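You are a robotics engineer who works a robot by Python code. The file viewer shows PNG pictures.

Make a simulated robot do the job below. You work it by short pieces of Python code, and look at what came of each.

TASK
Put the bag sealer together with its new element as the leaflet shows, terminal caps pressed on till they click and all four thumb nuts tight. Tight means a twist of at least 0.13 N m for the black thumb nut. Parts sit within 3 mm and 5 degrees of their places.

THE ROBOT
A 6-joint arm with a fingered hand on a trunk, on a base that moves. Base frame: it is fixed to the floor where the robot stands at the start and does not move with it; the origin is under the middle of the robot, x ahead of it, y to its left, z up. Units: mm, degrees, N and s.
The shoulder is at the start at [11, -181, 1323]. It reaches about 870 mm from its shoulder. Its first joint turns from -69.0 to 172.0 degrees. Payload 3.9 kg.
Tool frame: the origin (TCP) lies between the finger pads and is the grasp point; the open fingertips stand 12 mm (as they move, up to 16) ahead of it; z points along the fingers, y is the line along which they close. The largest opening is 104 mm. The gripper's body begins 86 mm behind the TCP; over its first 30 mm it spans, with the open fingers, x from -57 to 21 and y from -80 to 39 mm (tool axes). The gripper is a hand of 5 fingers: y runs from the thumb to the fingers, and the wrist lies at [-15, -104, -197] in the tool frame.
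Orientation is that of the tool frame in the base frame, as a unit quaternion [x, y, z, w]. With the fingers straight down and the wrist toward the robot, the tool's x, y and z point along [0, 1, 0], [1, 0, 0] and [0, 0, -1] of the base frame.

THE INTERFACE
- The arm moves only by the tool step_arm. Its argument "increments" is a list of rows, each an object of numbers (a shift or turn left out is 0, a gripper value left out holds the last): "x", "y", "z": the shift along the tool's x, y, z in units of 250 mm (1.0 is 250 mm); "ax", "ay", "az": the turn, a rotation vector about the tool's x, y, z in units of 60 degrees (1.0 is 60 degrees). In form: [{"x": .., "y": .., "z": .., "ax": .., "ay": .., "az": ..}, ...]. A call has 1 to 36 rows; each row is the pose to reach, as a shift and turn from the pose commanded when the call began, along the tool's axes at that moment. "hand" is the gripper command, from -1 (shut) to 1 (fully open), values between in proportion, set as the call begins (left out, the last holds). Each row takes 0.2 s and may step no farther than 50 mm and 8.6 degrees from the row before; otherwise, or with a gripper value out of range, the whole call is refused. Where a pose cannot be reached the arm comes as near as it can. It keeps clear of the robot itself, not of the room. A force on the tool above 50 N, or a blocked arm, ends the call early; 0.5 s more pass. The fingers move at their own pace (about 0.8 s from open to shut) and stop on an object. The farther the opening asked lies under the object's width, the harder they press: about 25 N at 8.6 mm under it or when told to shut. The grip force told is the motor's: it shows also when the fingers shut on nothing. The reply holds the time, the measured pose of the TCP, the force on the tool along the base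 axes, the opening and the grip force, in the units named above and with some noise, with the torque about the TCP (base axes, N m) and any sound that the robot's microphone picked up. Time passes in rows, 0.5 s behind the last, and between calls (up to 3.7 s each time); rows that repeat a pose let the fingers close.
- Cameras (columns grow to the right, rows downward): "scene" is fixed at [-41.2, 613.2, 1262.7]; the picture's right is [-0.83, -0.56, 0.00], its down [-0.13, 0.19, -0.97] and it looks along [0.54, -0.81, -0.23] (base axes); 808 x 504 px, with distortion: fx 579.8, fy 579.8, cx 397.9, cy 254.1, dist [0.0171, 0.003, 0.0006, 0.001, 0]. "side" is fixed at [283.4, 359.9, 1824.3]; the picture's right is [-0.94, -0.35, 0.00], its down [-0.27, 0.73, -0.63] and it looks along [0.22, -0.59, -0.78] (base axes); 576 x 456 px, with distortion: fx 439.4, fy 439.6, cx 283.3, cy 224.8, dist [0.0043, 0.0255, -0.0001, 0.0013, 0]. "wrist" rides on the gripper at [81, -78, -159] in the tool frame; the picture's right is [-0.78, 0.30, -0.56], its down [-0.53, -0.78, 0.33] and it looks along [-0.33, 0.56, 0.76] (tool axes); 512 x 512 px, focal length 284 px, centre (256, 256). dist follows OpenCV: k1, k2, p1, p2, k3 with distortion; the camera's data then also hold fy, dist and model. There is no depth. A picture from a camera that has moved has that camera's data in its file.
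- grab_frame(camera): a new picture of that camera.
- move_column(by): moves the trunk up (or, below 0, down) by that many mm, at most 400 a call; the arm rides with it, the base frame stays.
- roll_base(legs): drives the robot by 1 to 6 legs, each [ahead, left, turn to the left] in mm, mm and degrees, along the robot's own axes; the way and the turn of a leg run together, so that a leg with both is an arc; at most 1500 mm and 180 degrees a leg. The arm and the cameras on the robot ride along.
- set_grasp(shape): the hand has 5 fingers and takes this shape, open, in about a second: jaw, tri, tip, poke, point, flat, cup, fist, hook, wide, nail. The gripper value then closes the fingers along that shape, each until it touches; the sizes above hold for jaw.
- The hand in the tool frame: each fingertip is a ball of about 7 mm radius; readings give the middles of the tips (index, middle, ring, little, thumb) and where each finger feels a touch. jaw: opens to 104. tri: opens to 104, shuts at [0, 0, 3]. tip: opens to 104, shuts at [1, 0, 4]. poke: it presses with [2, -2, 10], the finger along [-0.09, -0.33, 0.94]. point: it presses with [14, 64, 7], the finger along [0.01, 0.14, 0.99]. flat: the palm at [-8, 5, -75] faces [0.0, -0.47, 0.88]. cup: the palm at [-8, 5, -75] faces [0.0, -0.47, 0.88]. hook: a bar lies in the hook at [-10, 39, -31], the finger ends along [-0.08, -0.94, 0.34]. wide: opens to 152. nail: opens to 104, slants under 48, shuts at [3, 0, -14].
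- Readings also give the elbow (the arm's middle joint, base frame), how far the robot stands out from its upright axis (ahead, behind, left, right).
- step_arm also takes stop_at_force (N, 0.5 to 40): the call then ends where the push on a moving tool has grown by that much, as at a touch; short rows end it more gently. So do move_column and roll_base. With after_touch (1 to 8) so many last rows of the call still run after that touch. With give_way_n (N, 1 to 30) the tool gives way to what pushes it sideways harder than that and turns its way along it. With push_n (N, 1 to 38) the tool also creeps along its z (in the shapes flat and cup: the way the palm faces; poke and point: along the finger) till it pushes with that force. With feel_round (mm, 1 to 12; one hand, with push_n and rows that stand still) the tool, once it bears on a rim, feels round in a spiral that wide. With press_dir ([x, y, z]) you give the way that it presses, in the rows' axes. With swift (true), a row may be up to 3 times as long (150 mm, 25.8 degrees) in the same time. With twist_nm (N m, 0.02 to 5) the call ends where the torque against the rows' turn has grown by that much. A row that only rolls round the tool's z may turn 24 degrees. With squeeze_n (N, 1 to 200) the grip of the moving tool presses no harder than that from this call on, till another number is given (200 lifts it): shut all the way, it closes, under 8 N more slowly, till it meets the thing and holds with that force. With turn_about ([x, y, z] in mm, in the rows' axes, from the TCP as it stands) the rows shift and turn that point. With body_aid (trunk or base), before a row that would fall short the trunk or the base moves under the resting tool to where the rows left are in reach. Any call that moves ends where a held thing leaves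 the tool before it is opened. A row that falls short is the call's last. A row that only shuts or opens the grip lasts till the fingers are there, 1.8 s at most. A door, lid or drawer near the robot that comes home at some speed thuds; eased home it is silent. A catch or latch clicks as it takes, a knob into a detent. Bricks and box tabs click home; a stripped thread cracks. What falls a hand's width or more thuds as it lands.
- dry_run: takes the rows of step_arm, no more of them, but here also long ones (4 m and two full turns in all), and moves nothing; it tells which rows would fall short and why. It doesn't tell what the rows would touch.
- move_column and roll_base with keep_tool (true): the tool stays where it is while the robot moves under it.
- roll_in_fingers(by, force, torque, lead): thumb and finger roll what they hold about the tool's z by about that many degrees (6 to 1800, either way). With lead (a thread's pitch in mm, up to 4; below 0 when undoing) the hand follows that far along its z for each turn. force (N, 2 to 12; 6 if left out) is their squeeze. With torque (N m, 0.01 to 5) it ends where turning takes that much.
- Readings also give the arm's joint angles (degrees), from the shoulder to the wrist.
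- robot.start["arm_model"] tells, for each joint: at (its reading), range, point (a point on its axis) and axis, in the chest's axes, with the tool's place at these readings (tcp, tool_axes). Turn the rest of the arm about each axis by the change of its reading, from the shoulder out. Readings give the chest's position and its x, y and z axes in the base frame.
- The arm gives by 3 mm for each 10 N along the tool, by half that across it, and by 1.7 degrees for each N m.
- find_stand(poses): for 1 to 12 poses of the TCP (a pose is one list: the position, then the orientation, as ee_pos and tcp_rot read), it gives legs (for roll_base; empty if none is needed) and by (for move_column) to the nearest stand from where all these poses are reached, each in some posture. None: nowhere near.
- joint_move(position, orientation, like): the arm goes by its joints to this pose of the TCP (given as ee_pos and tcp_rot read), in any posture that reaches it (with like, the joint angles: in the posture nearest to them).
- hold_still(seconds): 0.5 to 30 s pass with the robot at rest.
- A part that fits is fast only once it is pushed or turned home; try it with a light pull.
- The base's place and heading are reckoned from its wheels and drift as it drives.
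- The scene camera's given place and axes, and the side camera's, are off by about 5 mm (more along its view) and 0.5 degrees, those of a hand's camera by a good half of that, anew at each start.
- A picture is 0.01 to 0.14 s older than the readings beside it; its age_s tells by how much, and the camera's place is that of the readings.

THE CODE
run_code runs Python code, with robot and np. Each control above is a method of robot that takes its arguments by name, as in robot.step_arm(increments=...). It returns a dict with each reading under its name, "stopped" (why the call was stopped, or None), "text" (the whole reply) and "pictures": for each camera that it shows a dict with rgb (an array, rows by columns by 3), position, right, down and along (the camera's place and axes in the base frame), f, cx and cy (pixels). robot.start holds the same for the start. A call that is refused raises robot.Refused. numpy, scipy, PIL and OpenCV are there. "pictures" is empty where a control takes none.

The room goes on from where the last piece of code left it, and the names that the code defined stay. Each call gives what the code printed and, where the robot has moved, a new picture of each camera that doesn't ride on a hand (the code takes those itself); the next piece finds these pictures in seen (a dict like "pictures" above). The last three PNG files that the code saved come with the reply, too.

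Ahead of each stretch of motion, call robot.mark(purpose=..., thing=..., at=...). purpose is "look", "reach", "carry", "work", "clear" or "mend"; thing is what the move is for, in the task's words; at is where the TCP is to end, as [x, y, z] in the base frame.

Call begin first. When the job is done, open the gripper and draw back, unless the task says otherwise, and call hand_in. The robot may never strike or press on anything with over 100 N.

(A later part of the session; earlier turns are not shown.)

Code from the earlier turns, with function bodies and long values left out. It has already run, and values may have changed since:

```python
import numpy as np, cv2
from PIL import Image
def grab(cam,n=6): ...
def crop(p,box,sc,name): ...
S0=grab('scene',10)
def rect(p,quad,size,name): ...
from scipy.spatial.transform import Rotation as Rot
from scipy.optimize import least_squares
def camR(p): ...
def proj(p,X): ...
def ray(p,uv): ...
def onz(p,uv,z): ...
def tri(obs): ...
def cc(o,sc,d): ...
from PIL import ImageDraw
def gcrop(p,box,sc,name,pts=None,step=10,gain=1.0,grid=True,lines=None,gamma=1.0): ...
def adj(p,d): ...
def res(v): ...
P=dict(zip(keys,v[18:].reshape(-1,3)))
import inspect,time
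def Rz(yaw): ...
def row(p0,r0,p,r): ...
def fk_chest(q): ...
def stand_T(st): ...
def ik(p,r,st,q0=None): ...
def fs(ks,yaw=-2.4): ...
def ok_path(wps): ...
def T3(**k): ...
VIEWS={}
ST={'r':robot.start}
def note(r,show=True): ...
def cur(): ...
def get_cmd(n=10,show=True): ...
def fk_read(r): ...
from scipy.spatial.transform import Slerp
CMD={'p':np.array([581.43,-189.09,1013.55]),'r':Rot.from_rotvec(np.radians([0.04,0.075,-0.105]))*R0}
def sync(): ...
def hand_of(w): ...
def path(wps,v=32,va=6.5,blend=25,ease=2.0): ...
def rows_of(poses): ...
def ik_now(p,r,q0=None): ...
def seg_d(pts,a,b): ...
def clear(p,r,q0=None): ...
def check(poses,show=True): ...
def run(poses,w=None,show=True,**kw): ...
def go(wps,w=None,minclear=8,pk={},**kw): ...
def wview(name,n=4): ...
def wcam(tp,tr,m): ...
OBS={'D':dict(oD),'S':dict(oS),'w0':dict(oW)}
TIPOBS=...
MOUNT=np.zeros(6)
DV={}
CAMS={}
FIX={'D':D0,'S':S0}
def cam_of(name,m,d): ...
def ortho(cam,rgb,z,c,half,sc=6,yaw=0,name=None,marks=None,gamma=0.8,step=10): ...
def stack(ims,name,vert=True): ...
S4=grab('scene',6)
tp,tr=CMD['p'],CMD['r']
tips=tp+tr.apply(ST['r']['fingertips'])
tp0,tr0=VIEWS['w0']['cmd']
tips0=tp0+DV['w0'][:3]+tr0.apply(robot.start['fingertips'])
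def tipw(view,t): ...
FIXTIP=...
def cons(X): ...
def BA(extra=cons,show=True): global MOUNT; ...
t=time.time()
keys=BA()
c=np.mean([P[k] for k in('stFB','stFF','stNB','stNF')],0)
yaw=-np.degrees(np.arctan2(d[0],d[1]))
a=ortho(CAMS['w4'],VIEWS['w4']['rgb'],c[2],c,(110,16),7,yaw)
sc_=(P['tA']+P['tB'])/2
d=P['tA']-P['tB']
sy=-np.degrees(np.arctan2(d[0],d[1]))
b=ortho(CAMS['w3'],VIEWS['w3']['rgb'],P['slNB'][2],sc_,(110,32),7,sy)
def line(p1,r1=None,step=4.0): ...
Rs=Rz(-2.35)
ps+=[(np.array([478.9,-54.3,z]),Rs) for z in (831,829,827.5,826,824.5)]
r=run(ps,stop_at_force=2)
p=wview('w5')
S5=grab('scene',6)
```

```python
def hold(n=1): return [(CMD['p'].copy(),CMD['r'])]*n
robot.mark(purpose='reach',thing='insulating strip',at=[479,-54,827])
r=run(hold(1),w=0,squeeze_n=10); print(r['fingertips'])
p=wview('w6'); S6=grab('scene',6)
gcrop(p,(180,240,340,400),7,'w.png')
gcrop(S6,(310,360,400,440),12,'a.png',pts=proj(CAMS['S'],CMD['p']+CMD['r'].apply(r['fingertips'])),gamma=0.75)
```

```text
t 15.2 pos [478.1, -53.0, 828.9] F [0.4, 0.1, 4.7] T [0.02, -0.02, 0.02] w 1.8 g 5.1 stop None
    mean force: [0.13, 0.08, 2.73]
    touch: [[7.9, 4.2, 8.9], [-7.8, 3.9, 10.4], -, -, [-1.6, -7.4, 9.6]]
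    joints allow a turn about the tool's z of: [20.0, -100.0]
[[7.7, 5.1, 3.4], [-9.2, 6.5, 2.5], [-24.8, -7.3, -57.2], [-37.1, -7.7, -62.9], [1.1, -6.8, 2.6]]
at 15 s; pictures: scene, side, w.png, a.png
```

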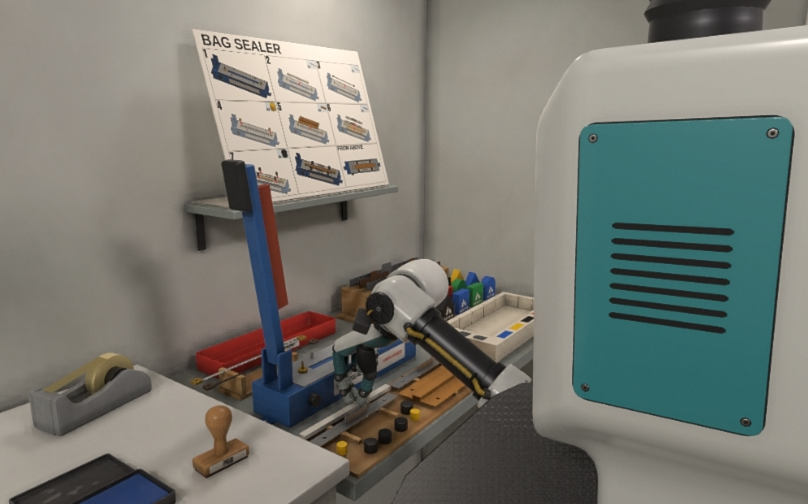

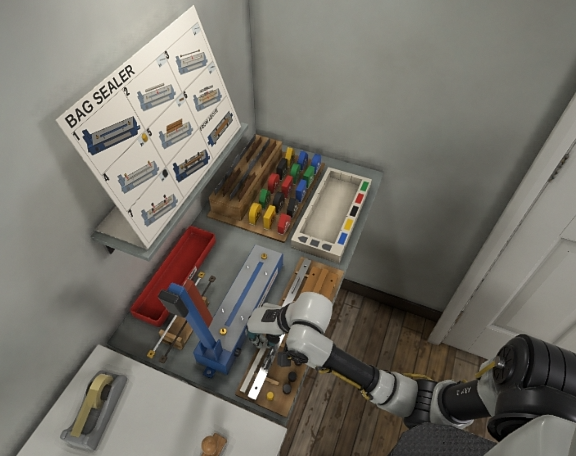

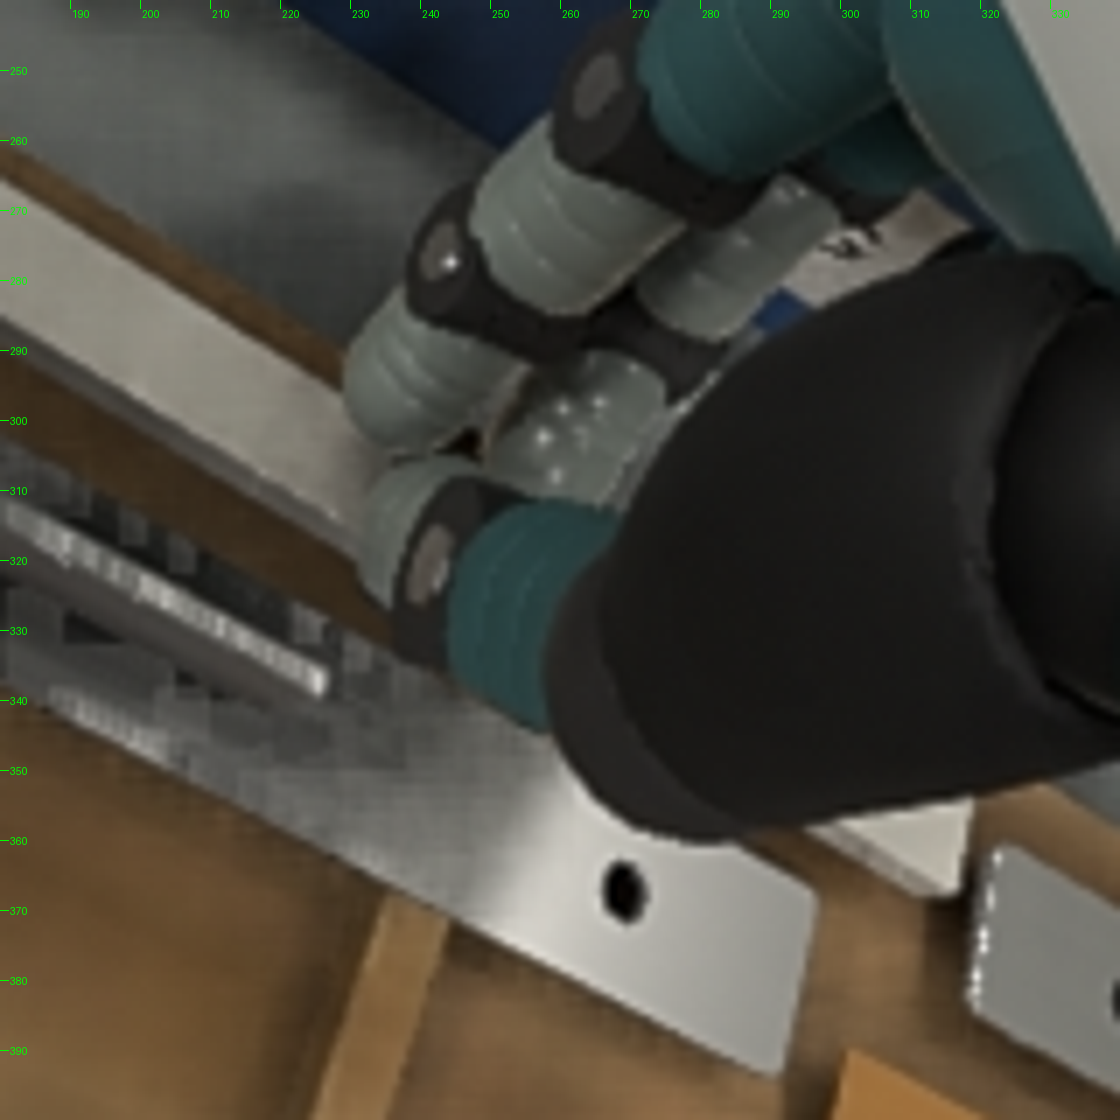

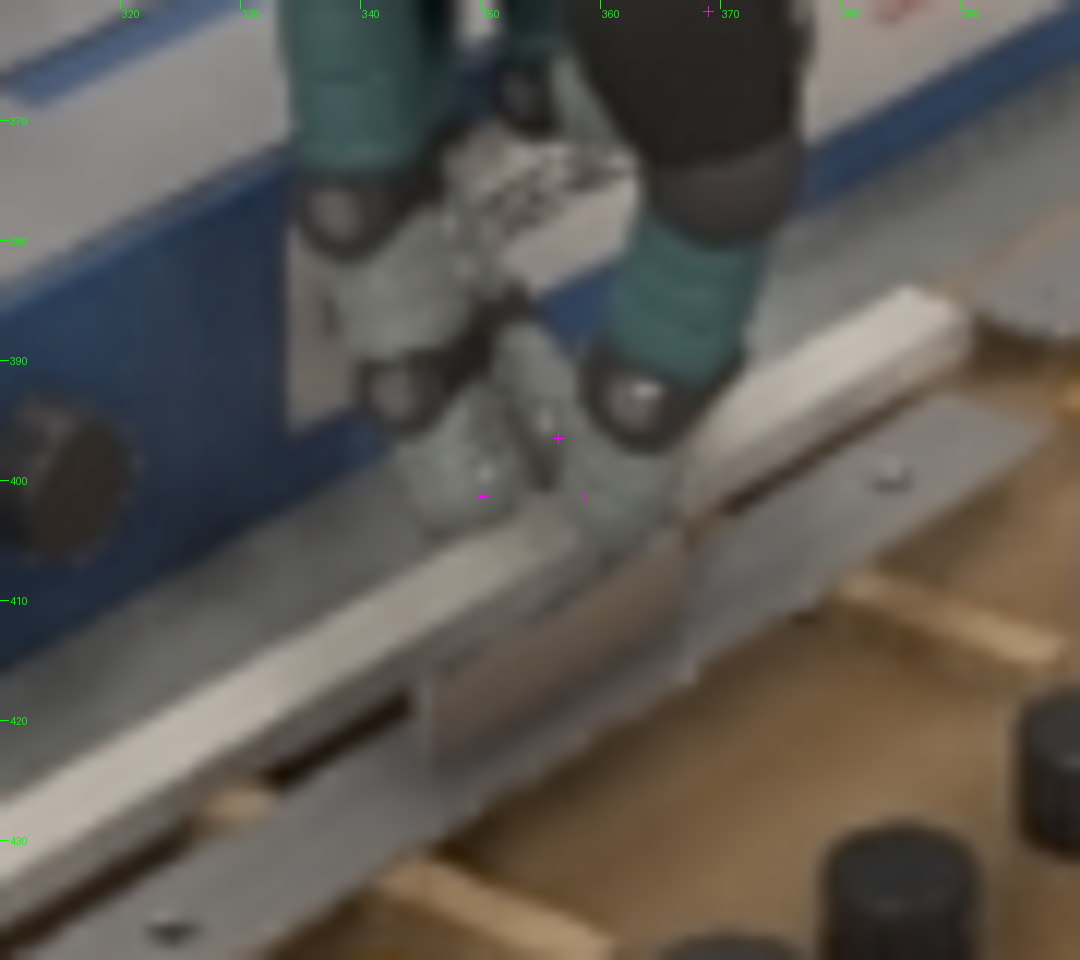

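```python
robot.mark(purpose='mend',thing='insulating strip',at=[477,-54,882])
r=go([((477,-54.3,882),Rs)],pk=dict(v=25,ease=1))
r=note(robot.set_grasp(shape='nail')); print(r['fingertips'])
p=wview('w7'); S7=grab('scene',6)
gcrop(p,(0,100,400,512),3.4,'w.png',step=20)
gcrop(S7,(300,300,410,440),10,'a.png',pts=proj(CAMS['S'],CMD['p']+CMD['r'].apply(r['fingertips'])),gamma=0.75)
```

```text
4 rows {'lever': ('kn', 56), 'shelf': ('kn', 218)} q [ 15.   7.   0. 118.   5. -93.   5.] elbow [119. -18. 905.] every row is in reach
t 16.6 pos [476.2, -54.5, 880.6] F [0.6, 0.2, -0.2] T [0.01, 0.02, 0.0] w 0.1 g 10.1 stop None
    joints allow a turn about the tool's z of: [40.0, -90.0]
t 17.5 pos [476.3, -54.3, 880.4] F [-0.4, 0.0, 0.2] T [-0.03, 0.01, 0.01] w 97.9 g 0.0 stop None
[[1.2, 57.5, 3.2], [-9.2, -4.5, -46.8], [-24.7, -6.4, -56.2], [-36.2, -7.9, -65.1], [0.1, -57.2, 2.0]]
at 18 s; pictures: scene, side, w.png, a.png
```

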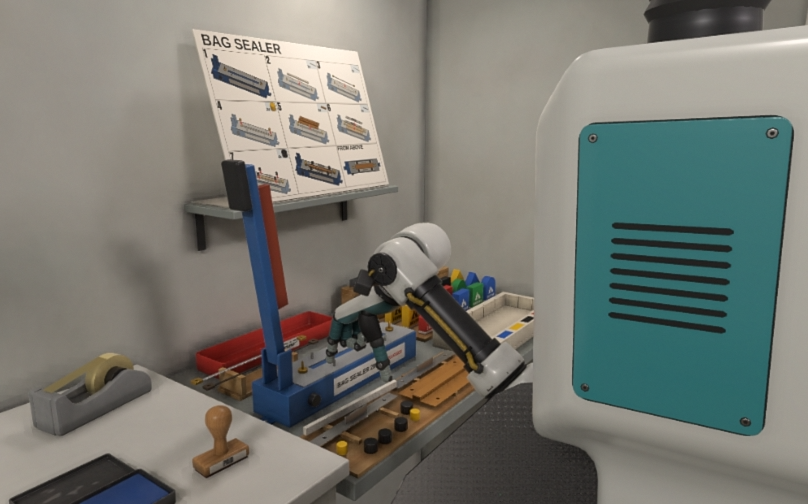

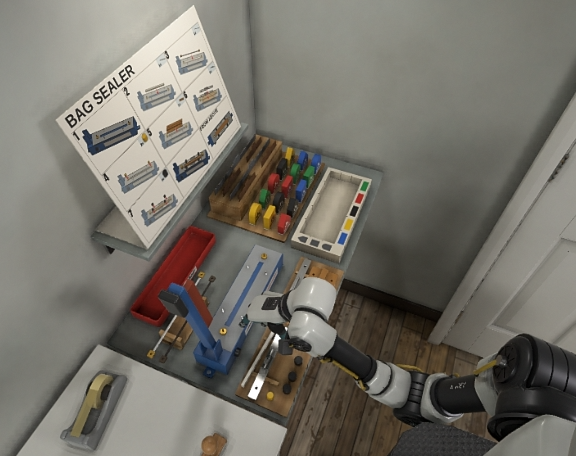

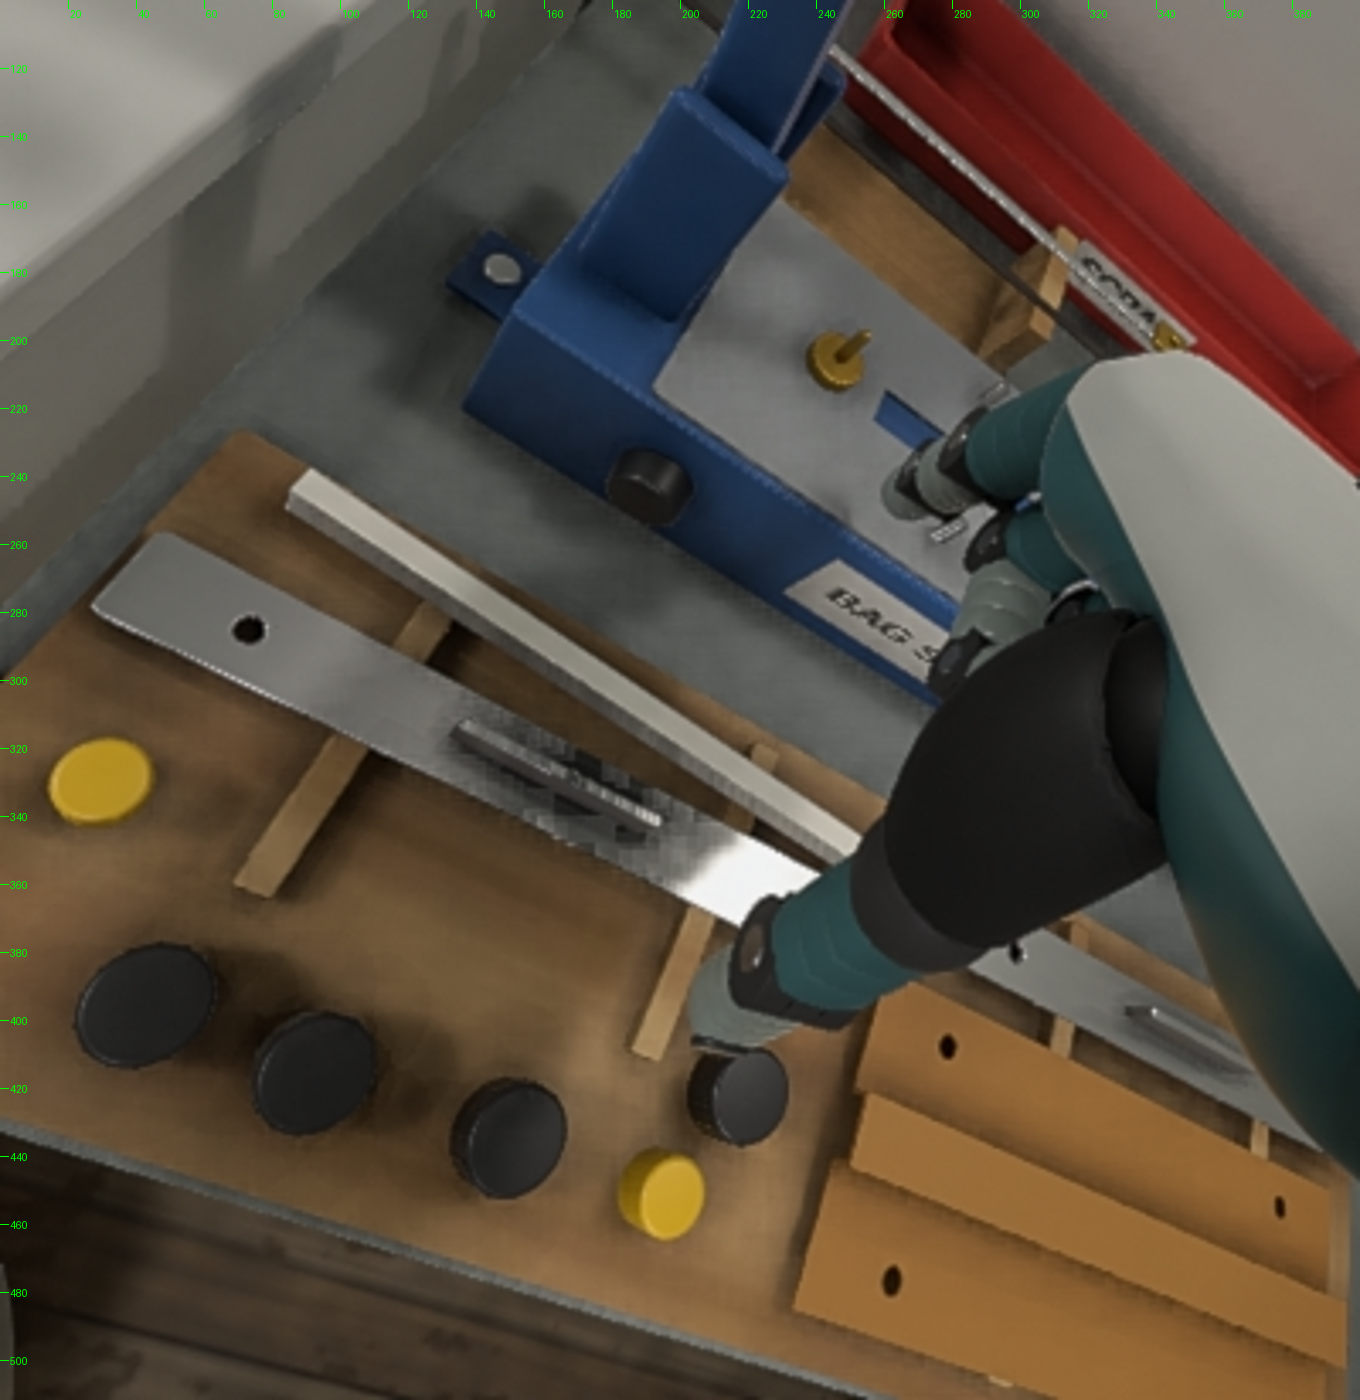

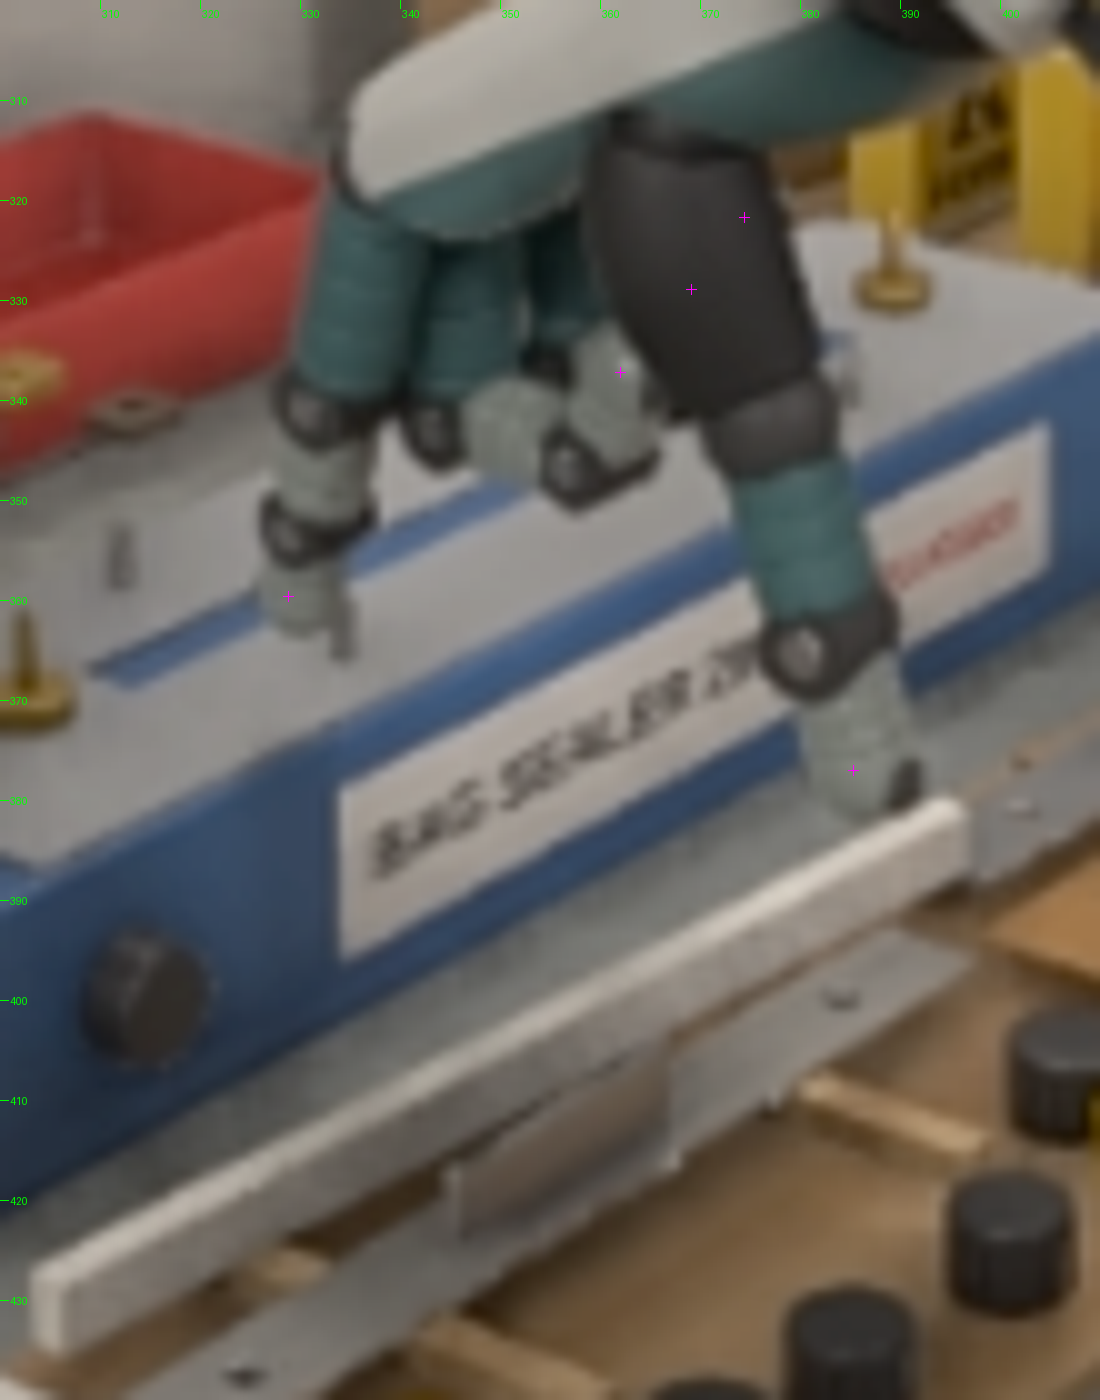

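```python
D7=grab('side',8)
def blob(p,uv,rad,dark=True):
    g=(p['rgb'].astype(float)/255)**2.2; g=g.mean(2); u,v=uv
    for it in range(3):
        x0,y0=int(u-2*rad-2),int(v-2*rad-2); n=int(4*rad+6); sub=g[max(y0,0):y0+n,max(x0,0):x0+n]
        X,Y=np.meshgrid(np.arange(sub.shape[1])+max(x0,0)+.5,np.arange(sub.shape[0])+max(y0,0)+.5); d=np.hypot(X-u,Y-v)
        bg=np.median(sub[(d>rad*1.4)&(d<rad*1.9)]); w=np.clip((bg-sub) if dark else (sub-bg),0,None)*(d<rad*1.4); w=np.clip(w-0.15*w.max(),0,None)
        u,v=(w*X).sum()/w.sum(),(w*Y).sum()/w.sum()
    return np.array([u,v])
def pnp(view,obs,show=True):
    ks=list(obs); X=np.array([P[k] for k in ks]); uv=np.array([obs[k] for k in ks])
    f=lambda d: np.r_[d[:3]/0.8,d[3:]/.15,((proj(cam_of(view,MOUNT,d),X)-uv)/0.35).ravel()]
    s=least_squares(f,np.zeros(6),loss='soft_l1'); DV[view]=s.x; CAMS[view]=cam_of(view,MOUNT,s.x)
    if show: print(view,s.x,dict(zip(ks,(s.fun[6:].reshape(-1,2)*.35).round(1).tolist())))
    return CAMS[view]
def autoblobs(view,ks,rad=4):
    c=cam_of(view,MOUNT,DV.get(view,np.zeros(6))); return {k:blob(VIEWS[view],proj(c,P[k])[0],rad) for k in ks}
OBS['w7']=autoblobs('w7',['b2N','cNB','cNF','cFB'])
pnp('w7',OBS['w7'])
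gcrop(VIEWS['w7'],(70,220,170,300),14,'w.png',gamma=0.75)
gcrop(VIEWS['w7'],(220,170,310,270),14,'a.png',gamma=0.75,pts=proj(CAMS['w7'],[P[k] for k in ('tA','tAtop','slNB','slNF','sNB','sNF')]))
gcrop(D7,(225,300,305,410),12,'b.png',gamma=0.8)
```

```text
w7 [-1.03 -0.84 -0.2   0.06  0.02 -0.11] {'b2N': [0.0, -0.0], 'cNB': [0.1, 0.2], 'cNF': [0.0, -0.0], 'cFB': [-0.2, 0.0]}
at 18 s; pictures: w.png, a.png, b.png
```

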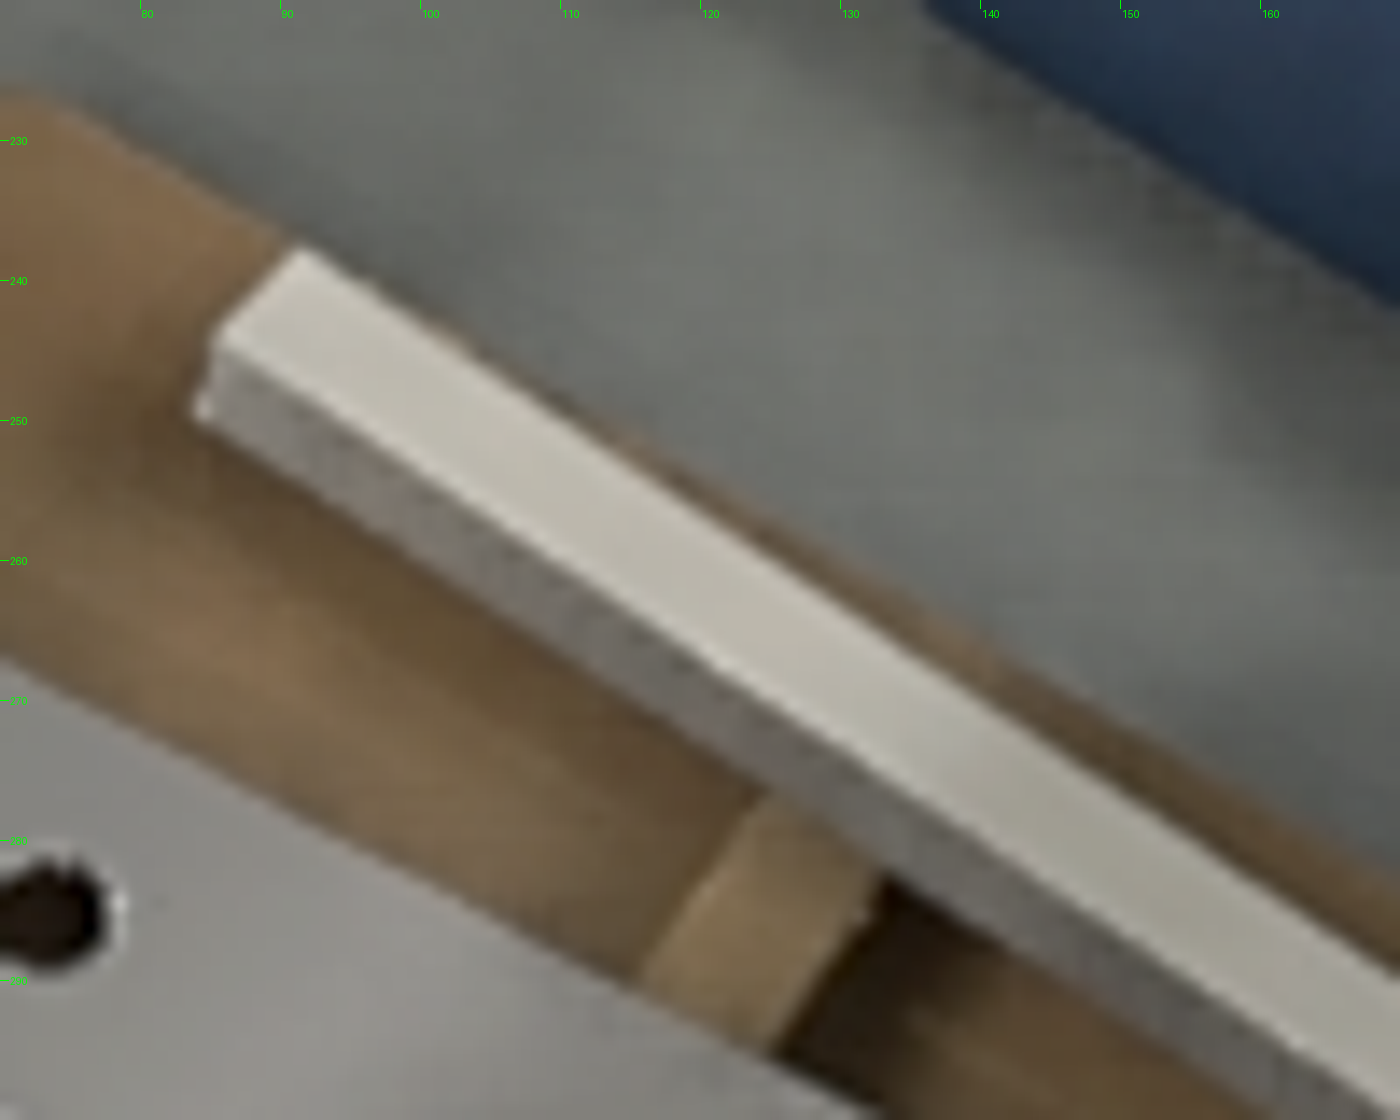

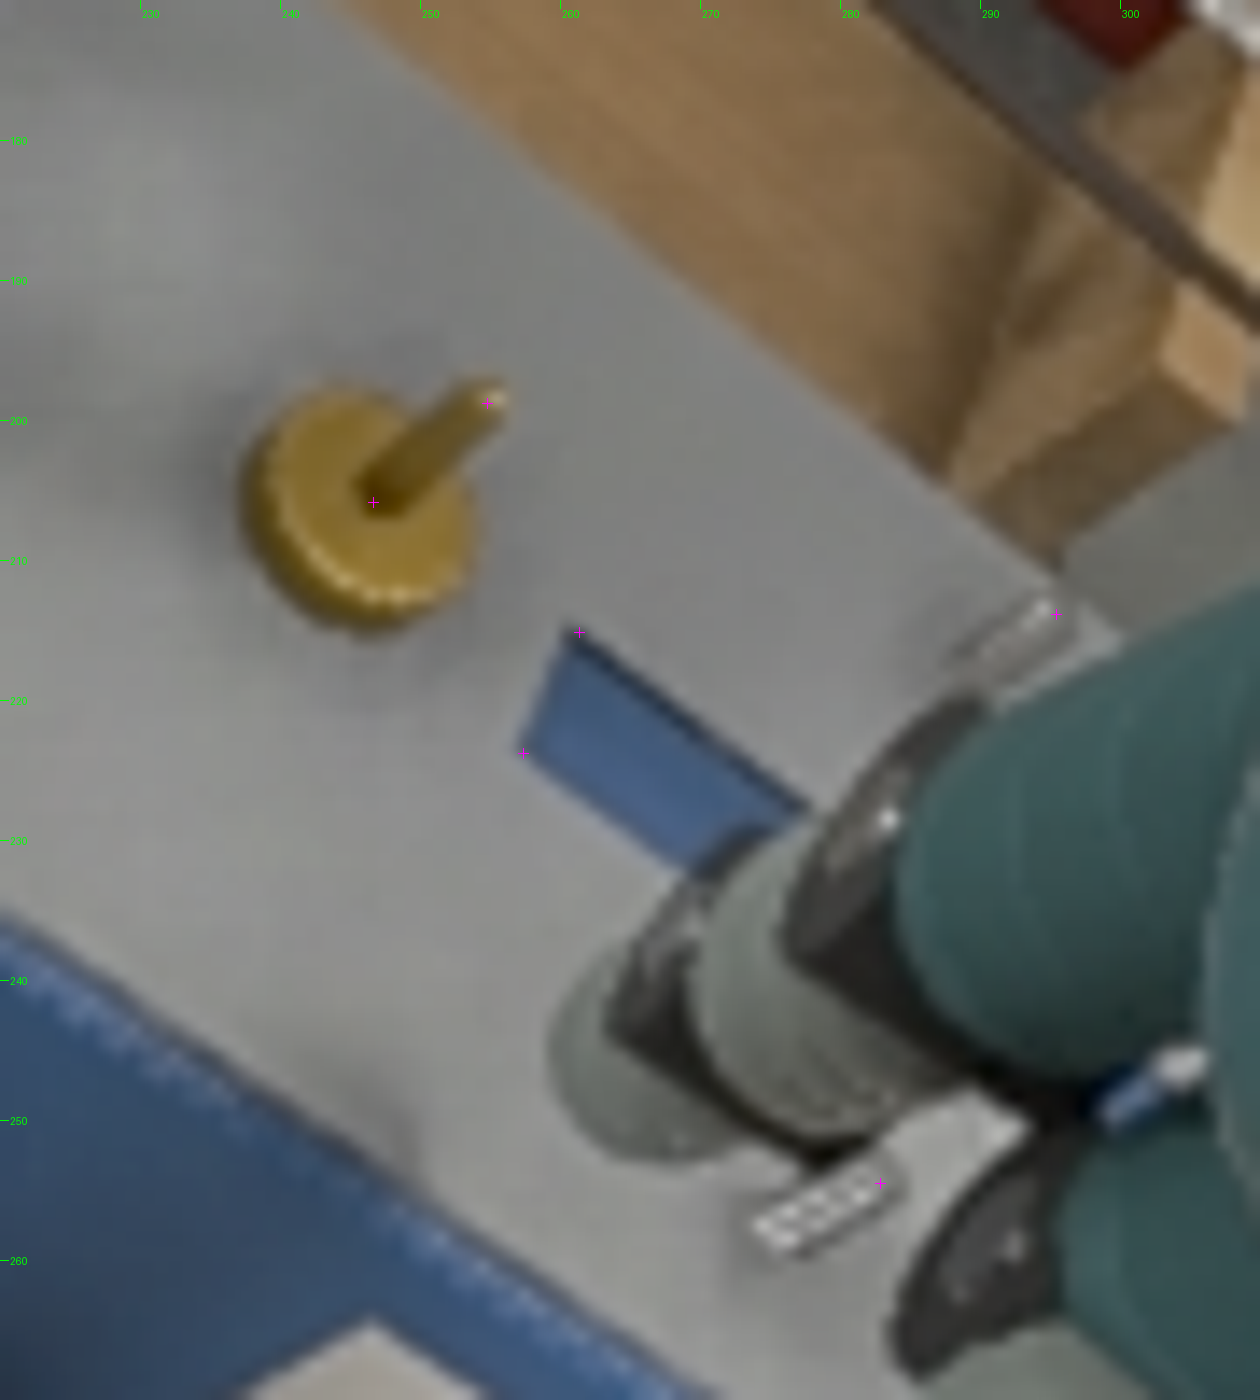

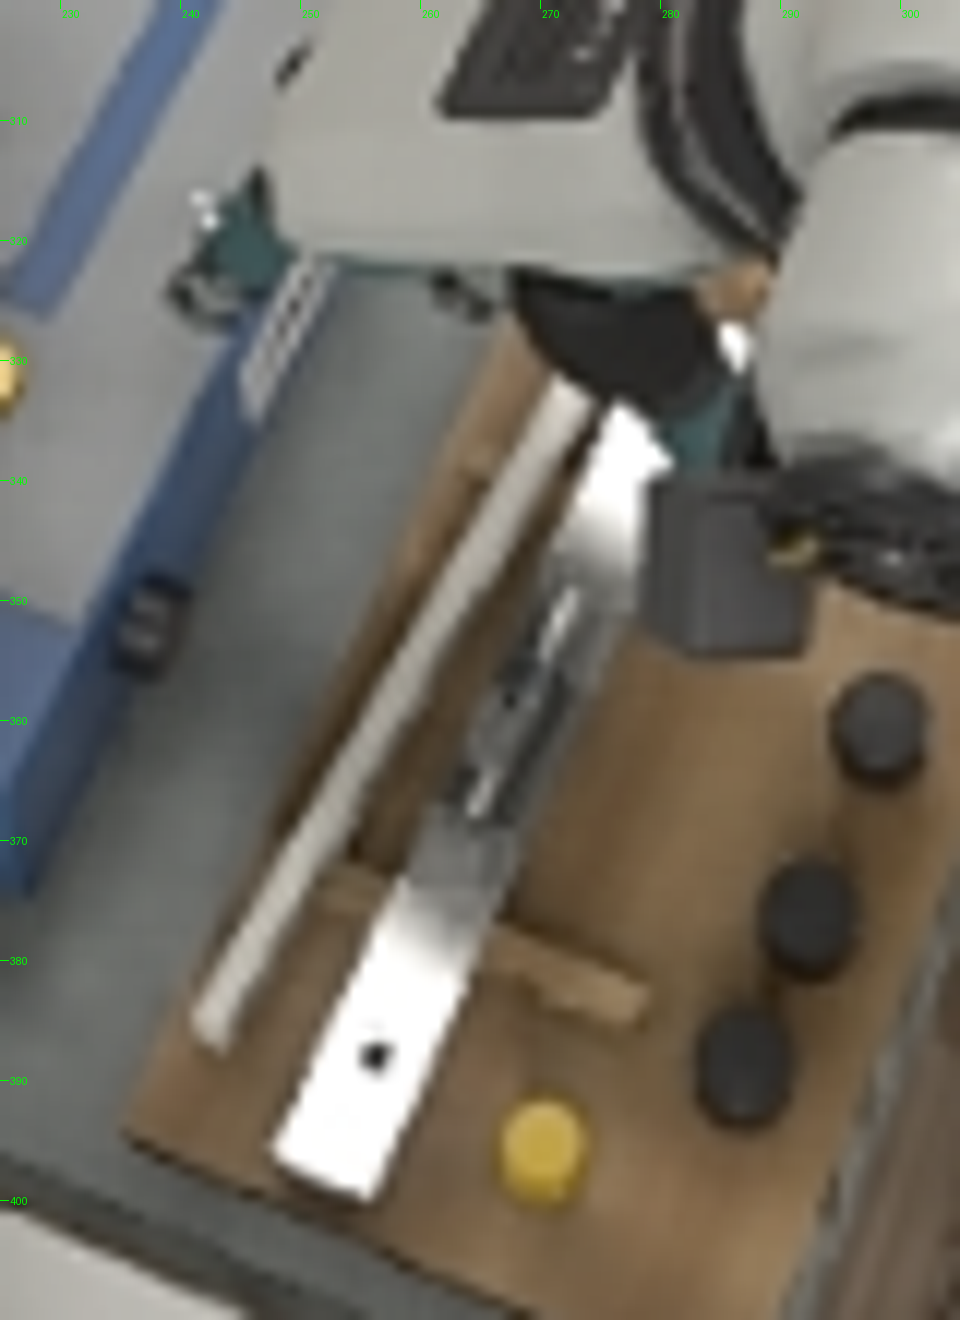

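```python
Sx=CAMS['S'];Dx=CAMS['D'];c7=CAMS['w7']
for nm,a,b in (('topB',(91.4,237.2),(303.2,426.8)),('topF',(84.8,244.2),(306.2,428.2)),('botF',(83.6,250),(306.2,435.8))):
    print(nm,*tri([(c7,np.array(a)),(Sx,np.array(b))]))
for z in (826,827,828): print(z,onz(Sx,(394.2,379.3),z),onz(Sx,(396.8,380.8),z))
ortho(c7,VIEWS['w7']['rgb'],826.5,(470,-40),(110,35),7,0,'w.png')
def boxlines(cam,c,R,h):
    V=np.array([[a,b,d] for a in(-1,1) for b in(-1,1) for d in(-1,1)])*h; U=proj(cam,c+R.apply(V))
    return [[U[i],U[j]] for i in range(8) for j in range(i) if bin(i^j).count('1')==1]
```

```text
topB [489.98  56.01 825.93] [[-0.0, 0.4], [-0.2, -0.1]]
topF [483.11  56.78 826.17] [[-0.0, 0.0], [-0.0, -0.0]]
botF [483.49  56.7  813.85] [[0.0, -0.2], [0.1, 0.0]]
826 [ 467.94 -147.08  826.  ] [ 461.04 -144.77  826.  ]
827 [ 466.77 -145.34  827.  ] [ 459.88 -143.04  827.  ]
828 [ 465.59 -143.6   828.  ] [ 458.72 -141.3   828.  ]
at 18 s; pictures: w.png
```

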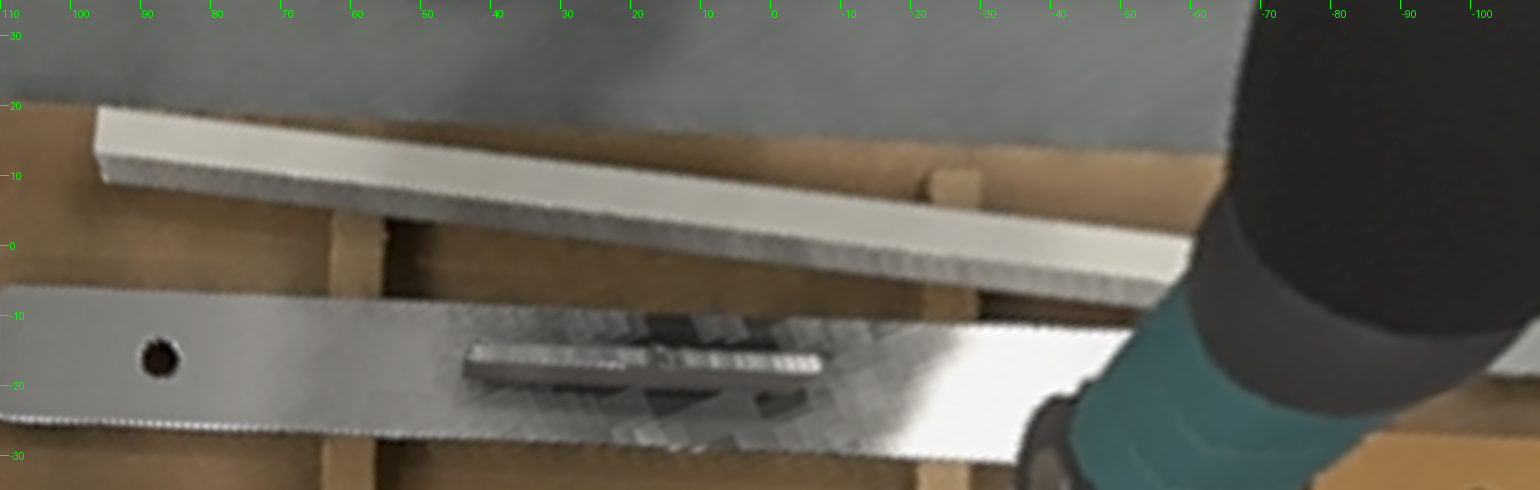

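```python
robot.mark(purpose='mend',thing='insulating strip',at=[473.6,-58.5,828])
r=note(robot.set_grasp(shape='tri'))
Rs=Rz(-6.6)
r=go([((474,-58.5,872),Rs),((473.8,-58.5,845),Rs)],w=17,pk=dict(v=9,ease=1,blend=8))
print(r['fingertips'])
p=wview('w8'); OBS['w8']=autoblobs('w8',['b2N','cNB','cNF','cFB']); c8=pnp('w8',OBS['w8'])
tips=np.array([tipw('w8',t) for t in r['fingertips']]); print(tips)
ortho(c8,p['rgb'],827,(475,-43),(110,30),7,-6.6,'w.png',marks=[tips[0],tips[1],tips[4]])
```

```text
t 18.5 pos [476.2, -54.3, 880.4] F [0.0, 0.2, 0.5] T [0.01, 0.01, -0.03] w 100.7 g 0.0 stop None
6 rows {'lever': ('kn', 65), 'shelf': ('kn', 221)} q [ 11.   6.   0. 115.   1. -86.   8.] elbow [ 98. -10. 898.] every row is in reach
t 20.2 pos [472.5, -59.3, 844.1] F [-0.2, 0.1, 1.4] T [0.0, 0.02, -0.01] w 17.9 g 0.2 stop None
    joints allow a turn about the tool's z of: [40.0, -100.0]
[[9.1, 13.8, 4.5], [-9.0, 14.3, 2.6], [-24.8, -7.1, -56.1], [-35.6, -8.4, -61.7], [-0.5, -16.2, 1.8]]
w8 [-1.89 -0.58 -0.56  0.06  0.02  0.01] {'b2N': [-0.1, 0.2], 'cNB': [0.1, -0.1], 'cNF': [0.2, -0.3], 'cFB': [-0.4, 1.2]}
[[486.66 -51.61 839.94]
 [485.08 -69.65 841.82]
 [462.03 -82.96 900.51]
 [459.5  -93.54 906.1 ]
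 [455.76 -57.71 842.64]]
at 20 s; pictures: scene, side, w.png
```

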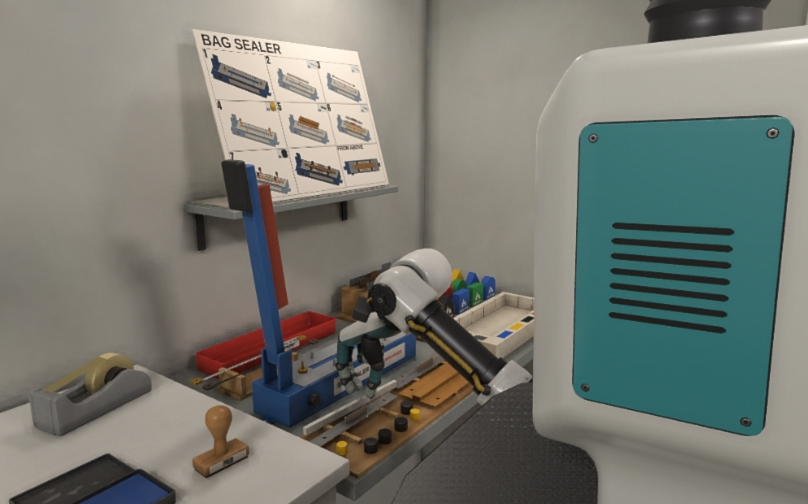

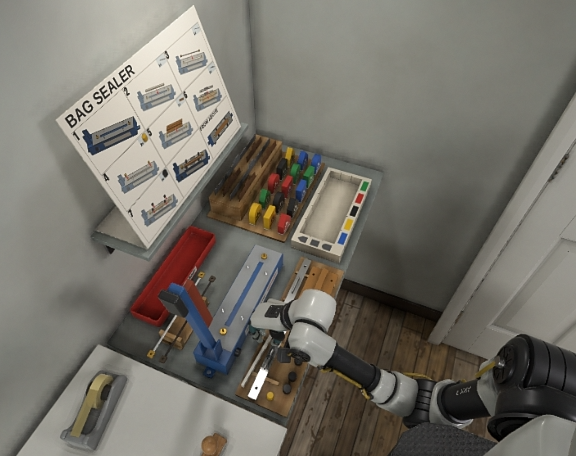

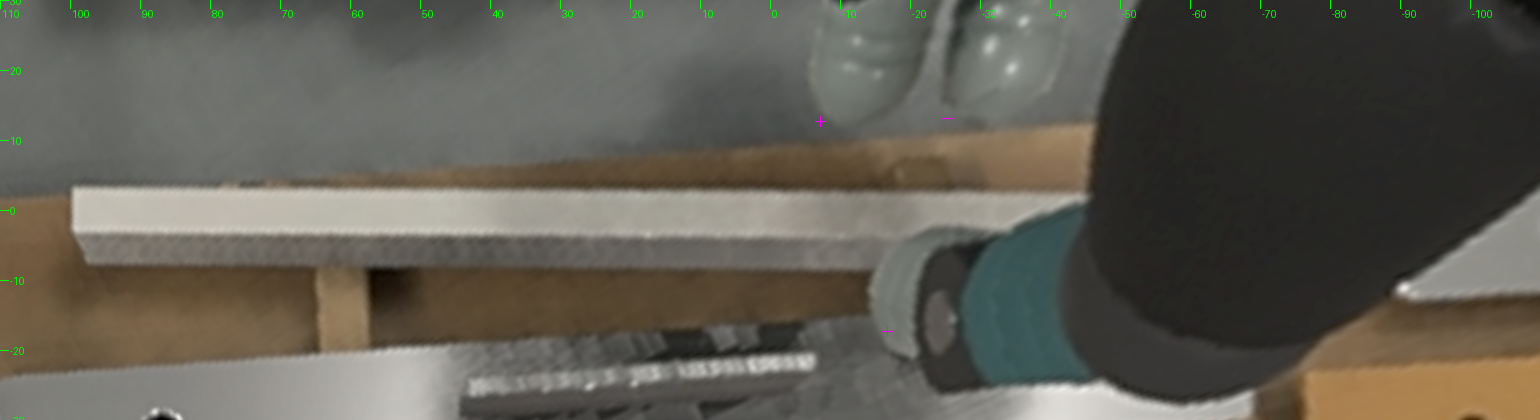

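```python
Rs=Rz(-6.8)
ps=[(np.array(q),Rs) for q in ((475,-59,841),(475.7,-59.3,836),(475.7,-59.3,832),(475.7,-59.3,829),(475.7,-59.3,827.3))]
r=run(ps,stop_at_force=2)
r=run(hold(2),w=0,squeeze_n=10); print(r['fingertips'])
p=wview('w9'); S9=grab('scene',6)
gcrop(p,(60,200,340,400),5,'w.png')
gcrop(S9,(300,360,410,440),12,'a.png',gamma=0.75)
```

```text
t 21.5 pos [477.1, -59.3, 825.9] F [-0.3, -0.3, 0.1] T [0.03, 0.0, -0.02] w 16.8 g 0.1 stop None
    joints allow a turn about the tool's z of: [20.0, -100.0]
cmd [475.65 -59.32 826.92] rot err [-0.02 -0.04 -6.81] rms 0.43141729669015155
t 22.9 pos [477.0, -59.5, 825.6] F [-0.1, 0.0, 0.3] T [-0.01, 0.03, 0.02] w 2.3 g 9.6 stop None
    mean force: [0.03, -0.07, 0.06]
    touch: [[8.8, 1.6, 3.9], [-9.0, 1.6, 3.6], -, -, [-0.3, -4.2, 2.9]]
    joints allow a turn about the tool's z of: [20.0, -100.0]
[[9.0, 6.6, 3.5], [-9.0, 6.8, 4.5], [-24.6, -7.0, -59.5], [-35.8, -8.1, -66.8], [0.0, -10.5, 3.4]]
at 23 s; pictures: scene, side, w.png, a.png
```

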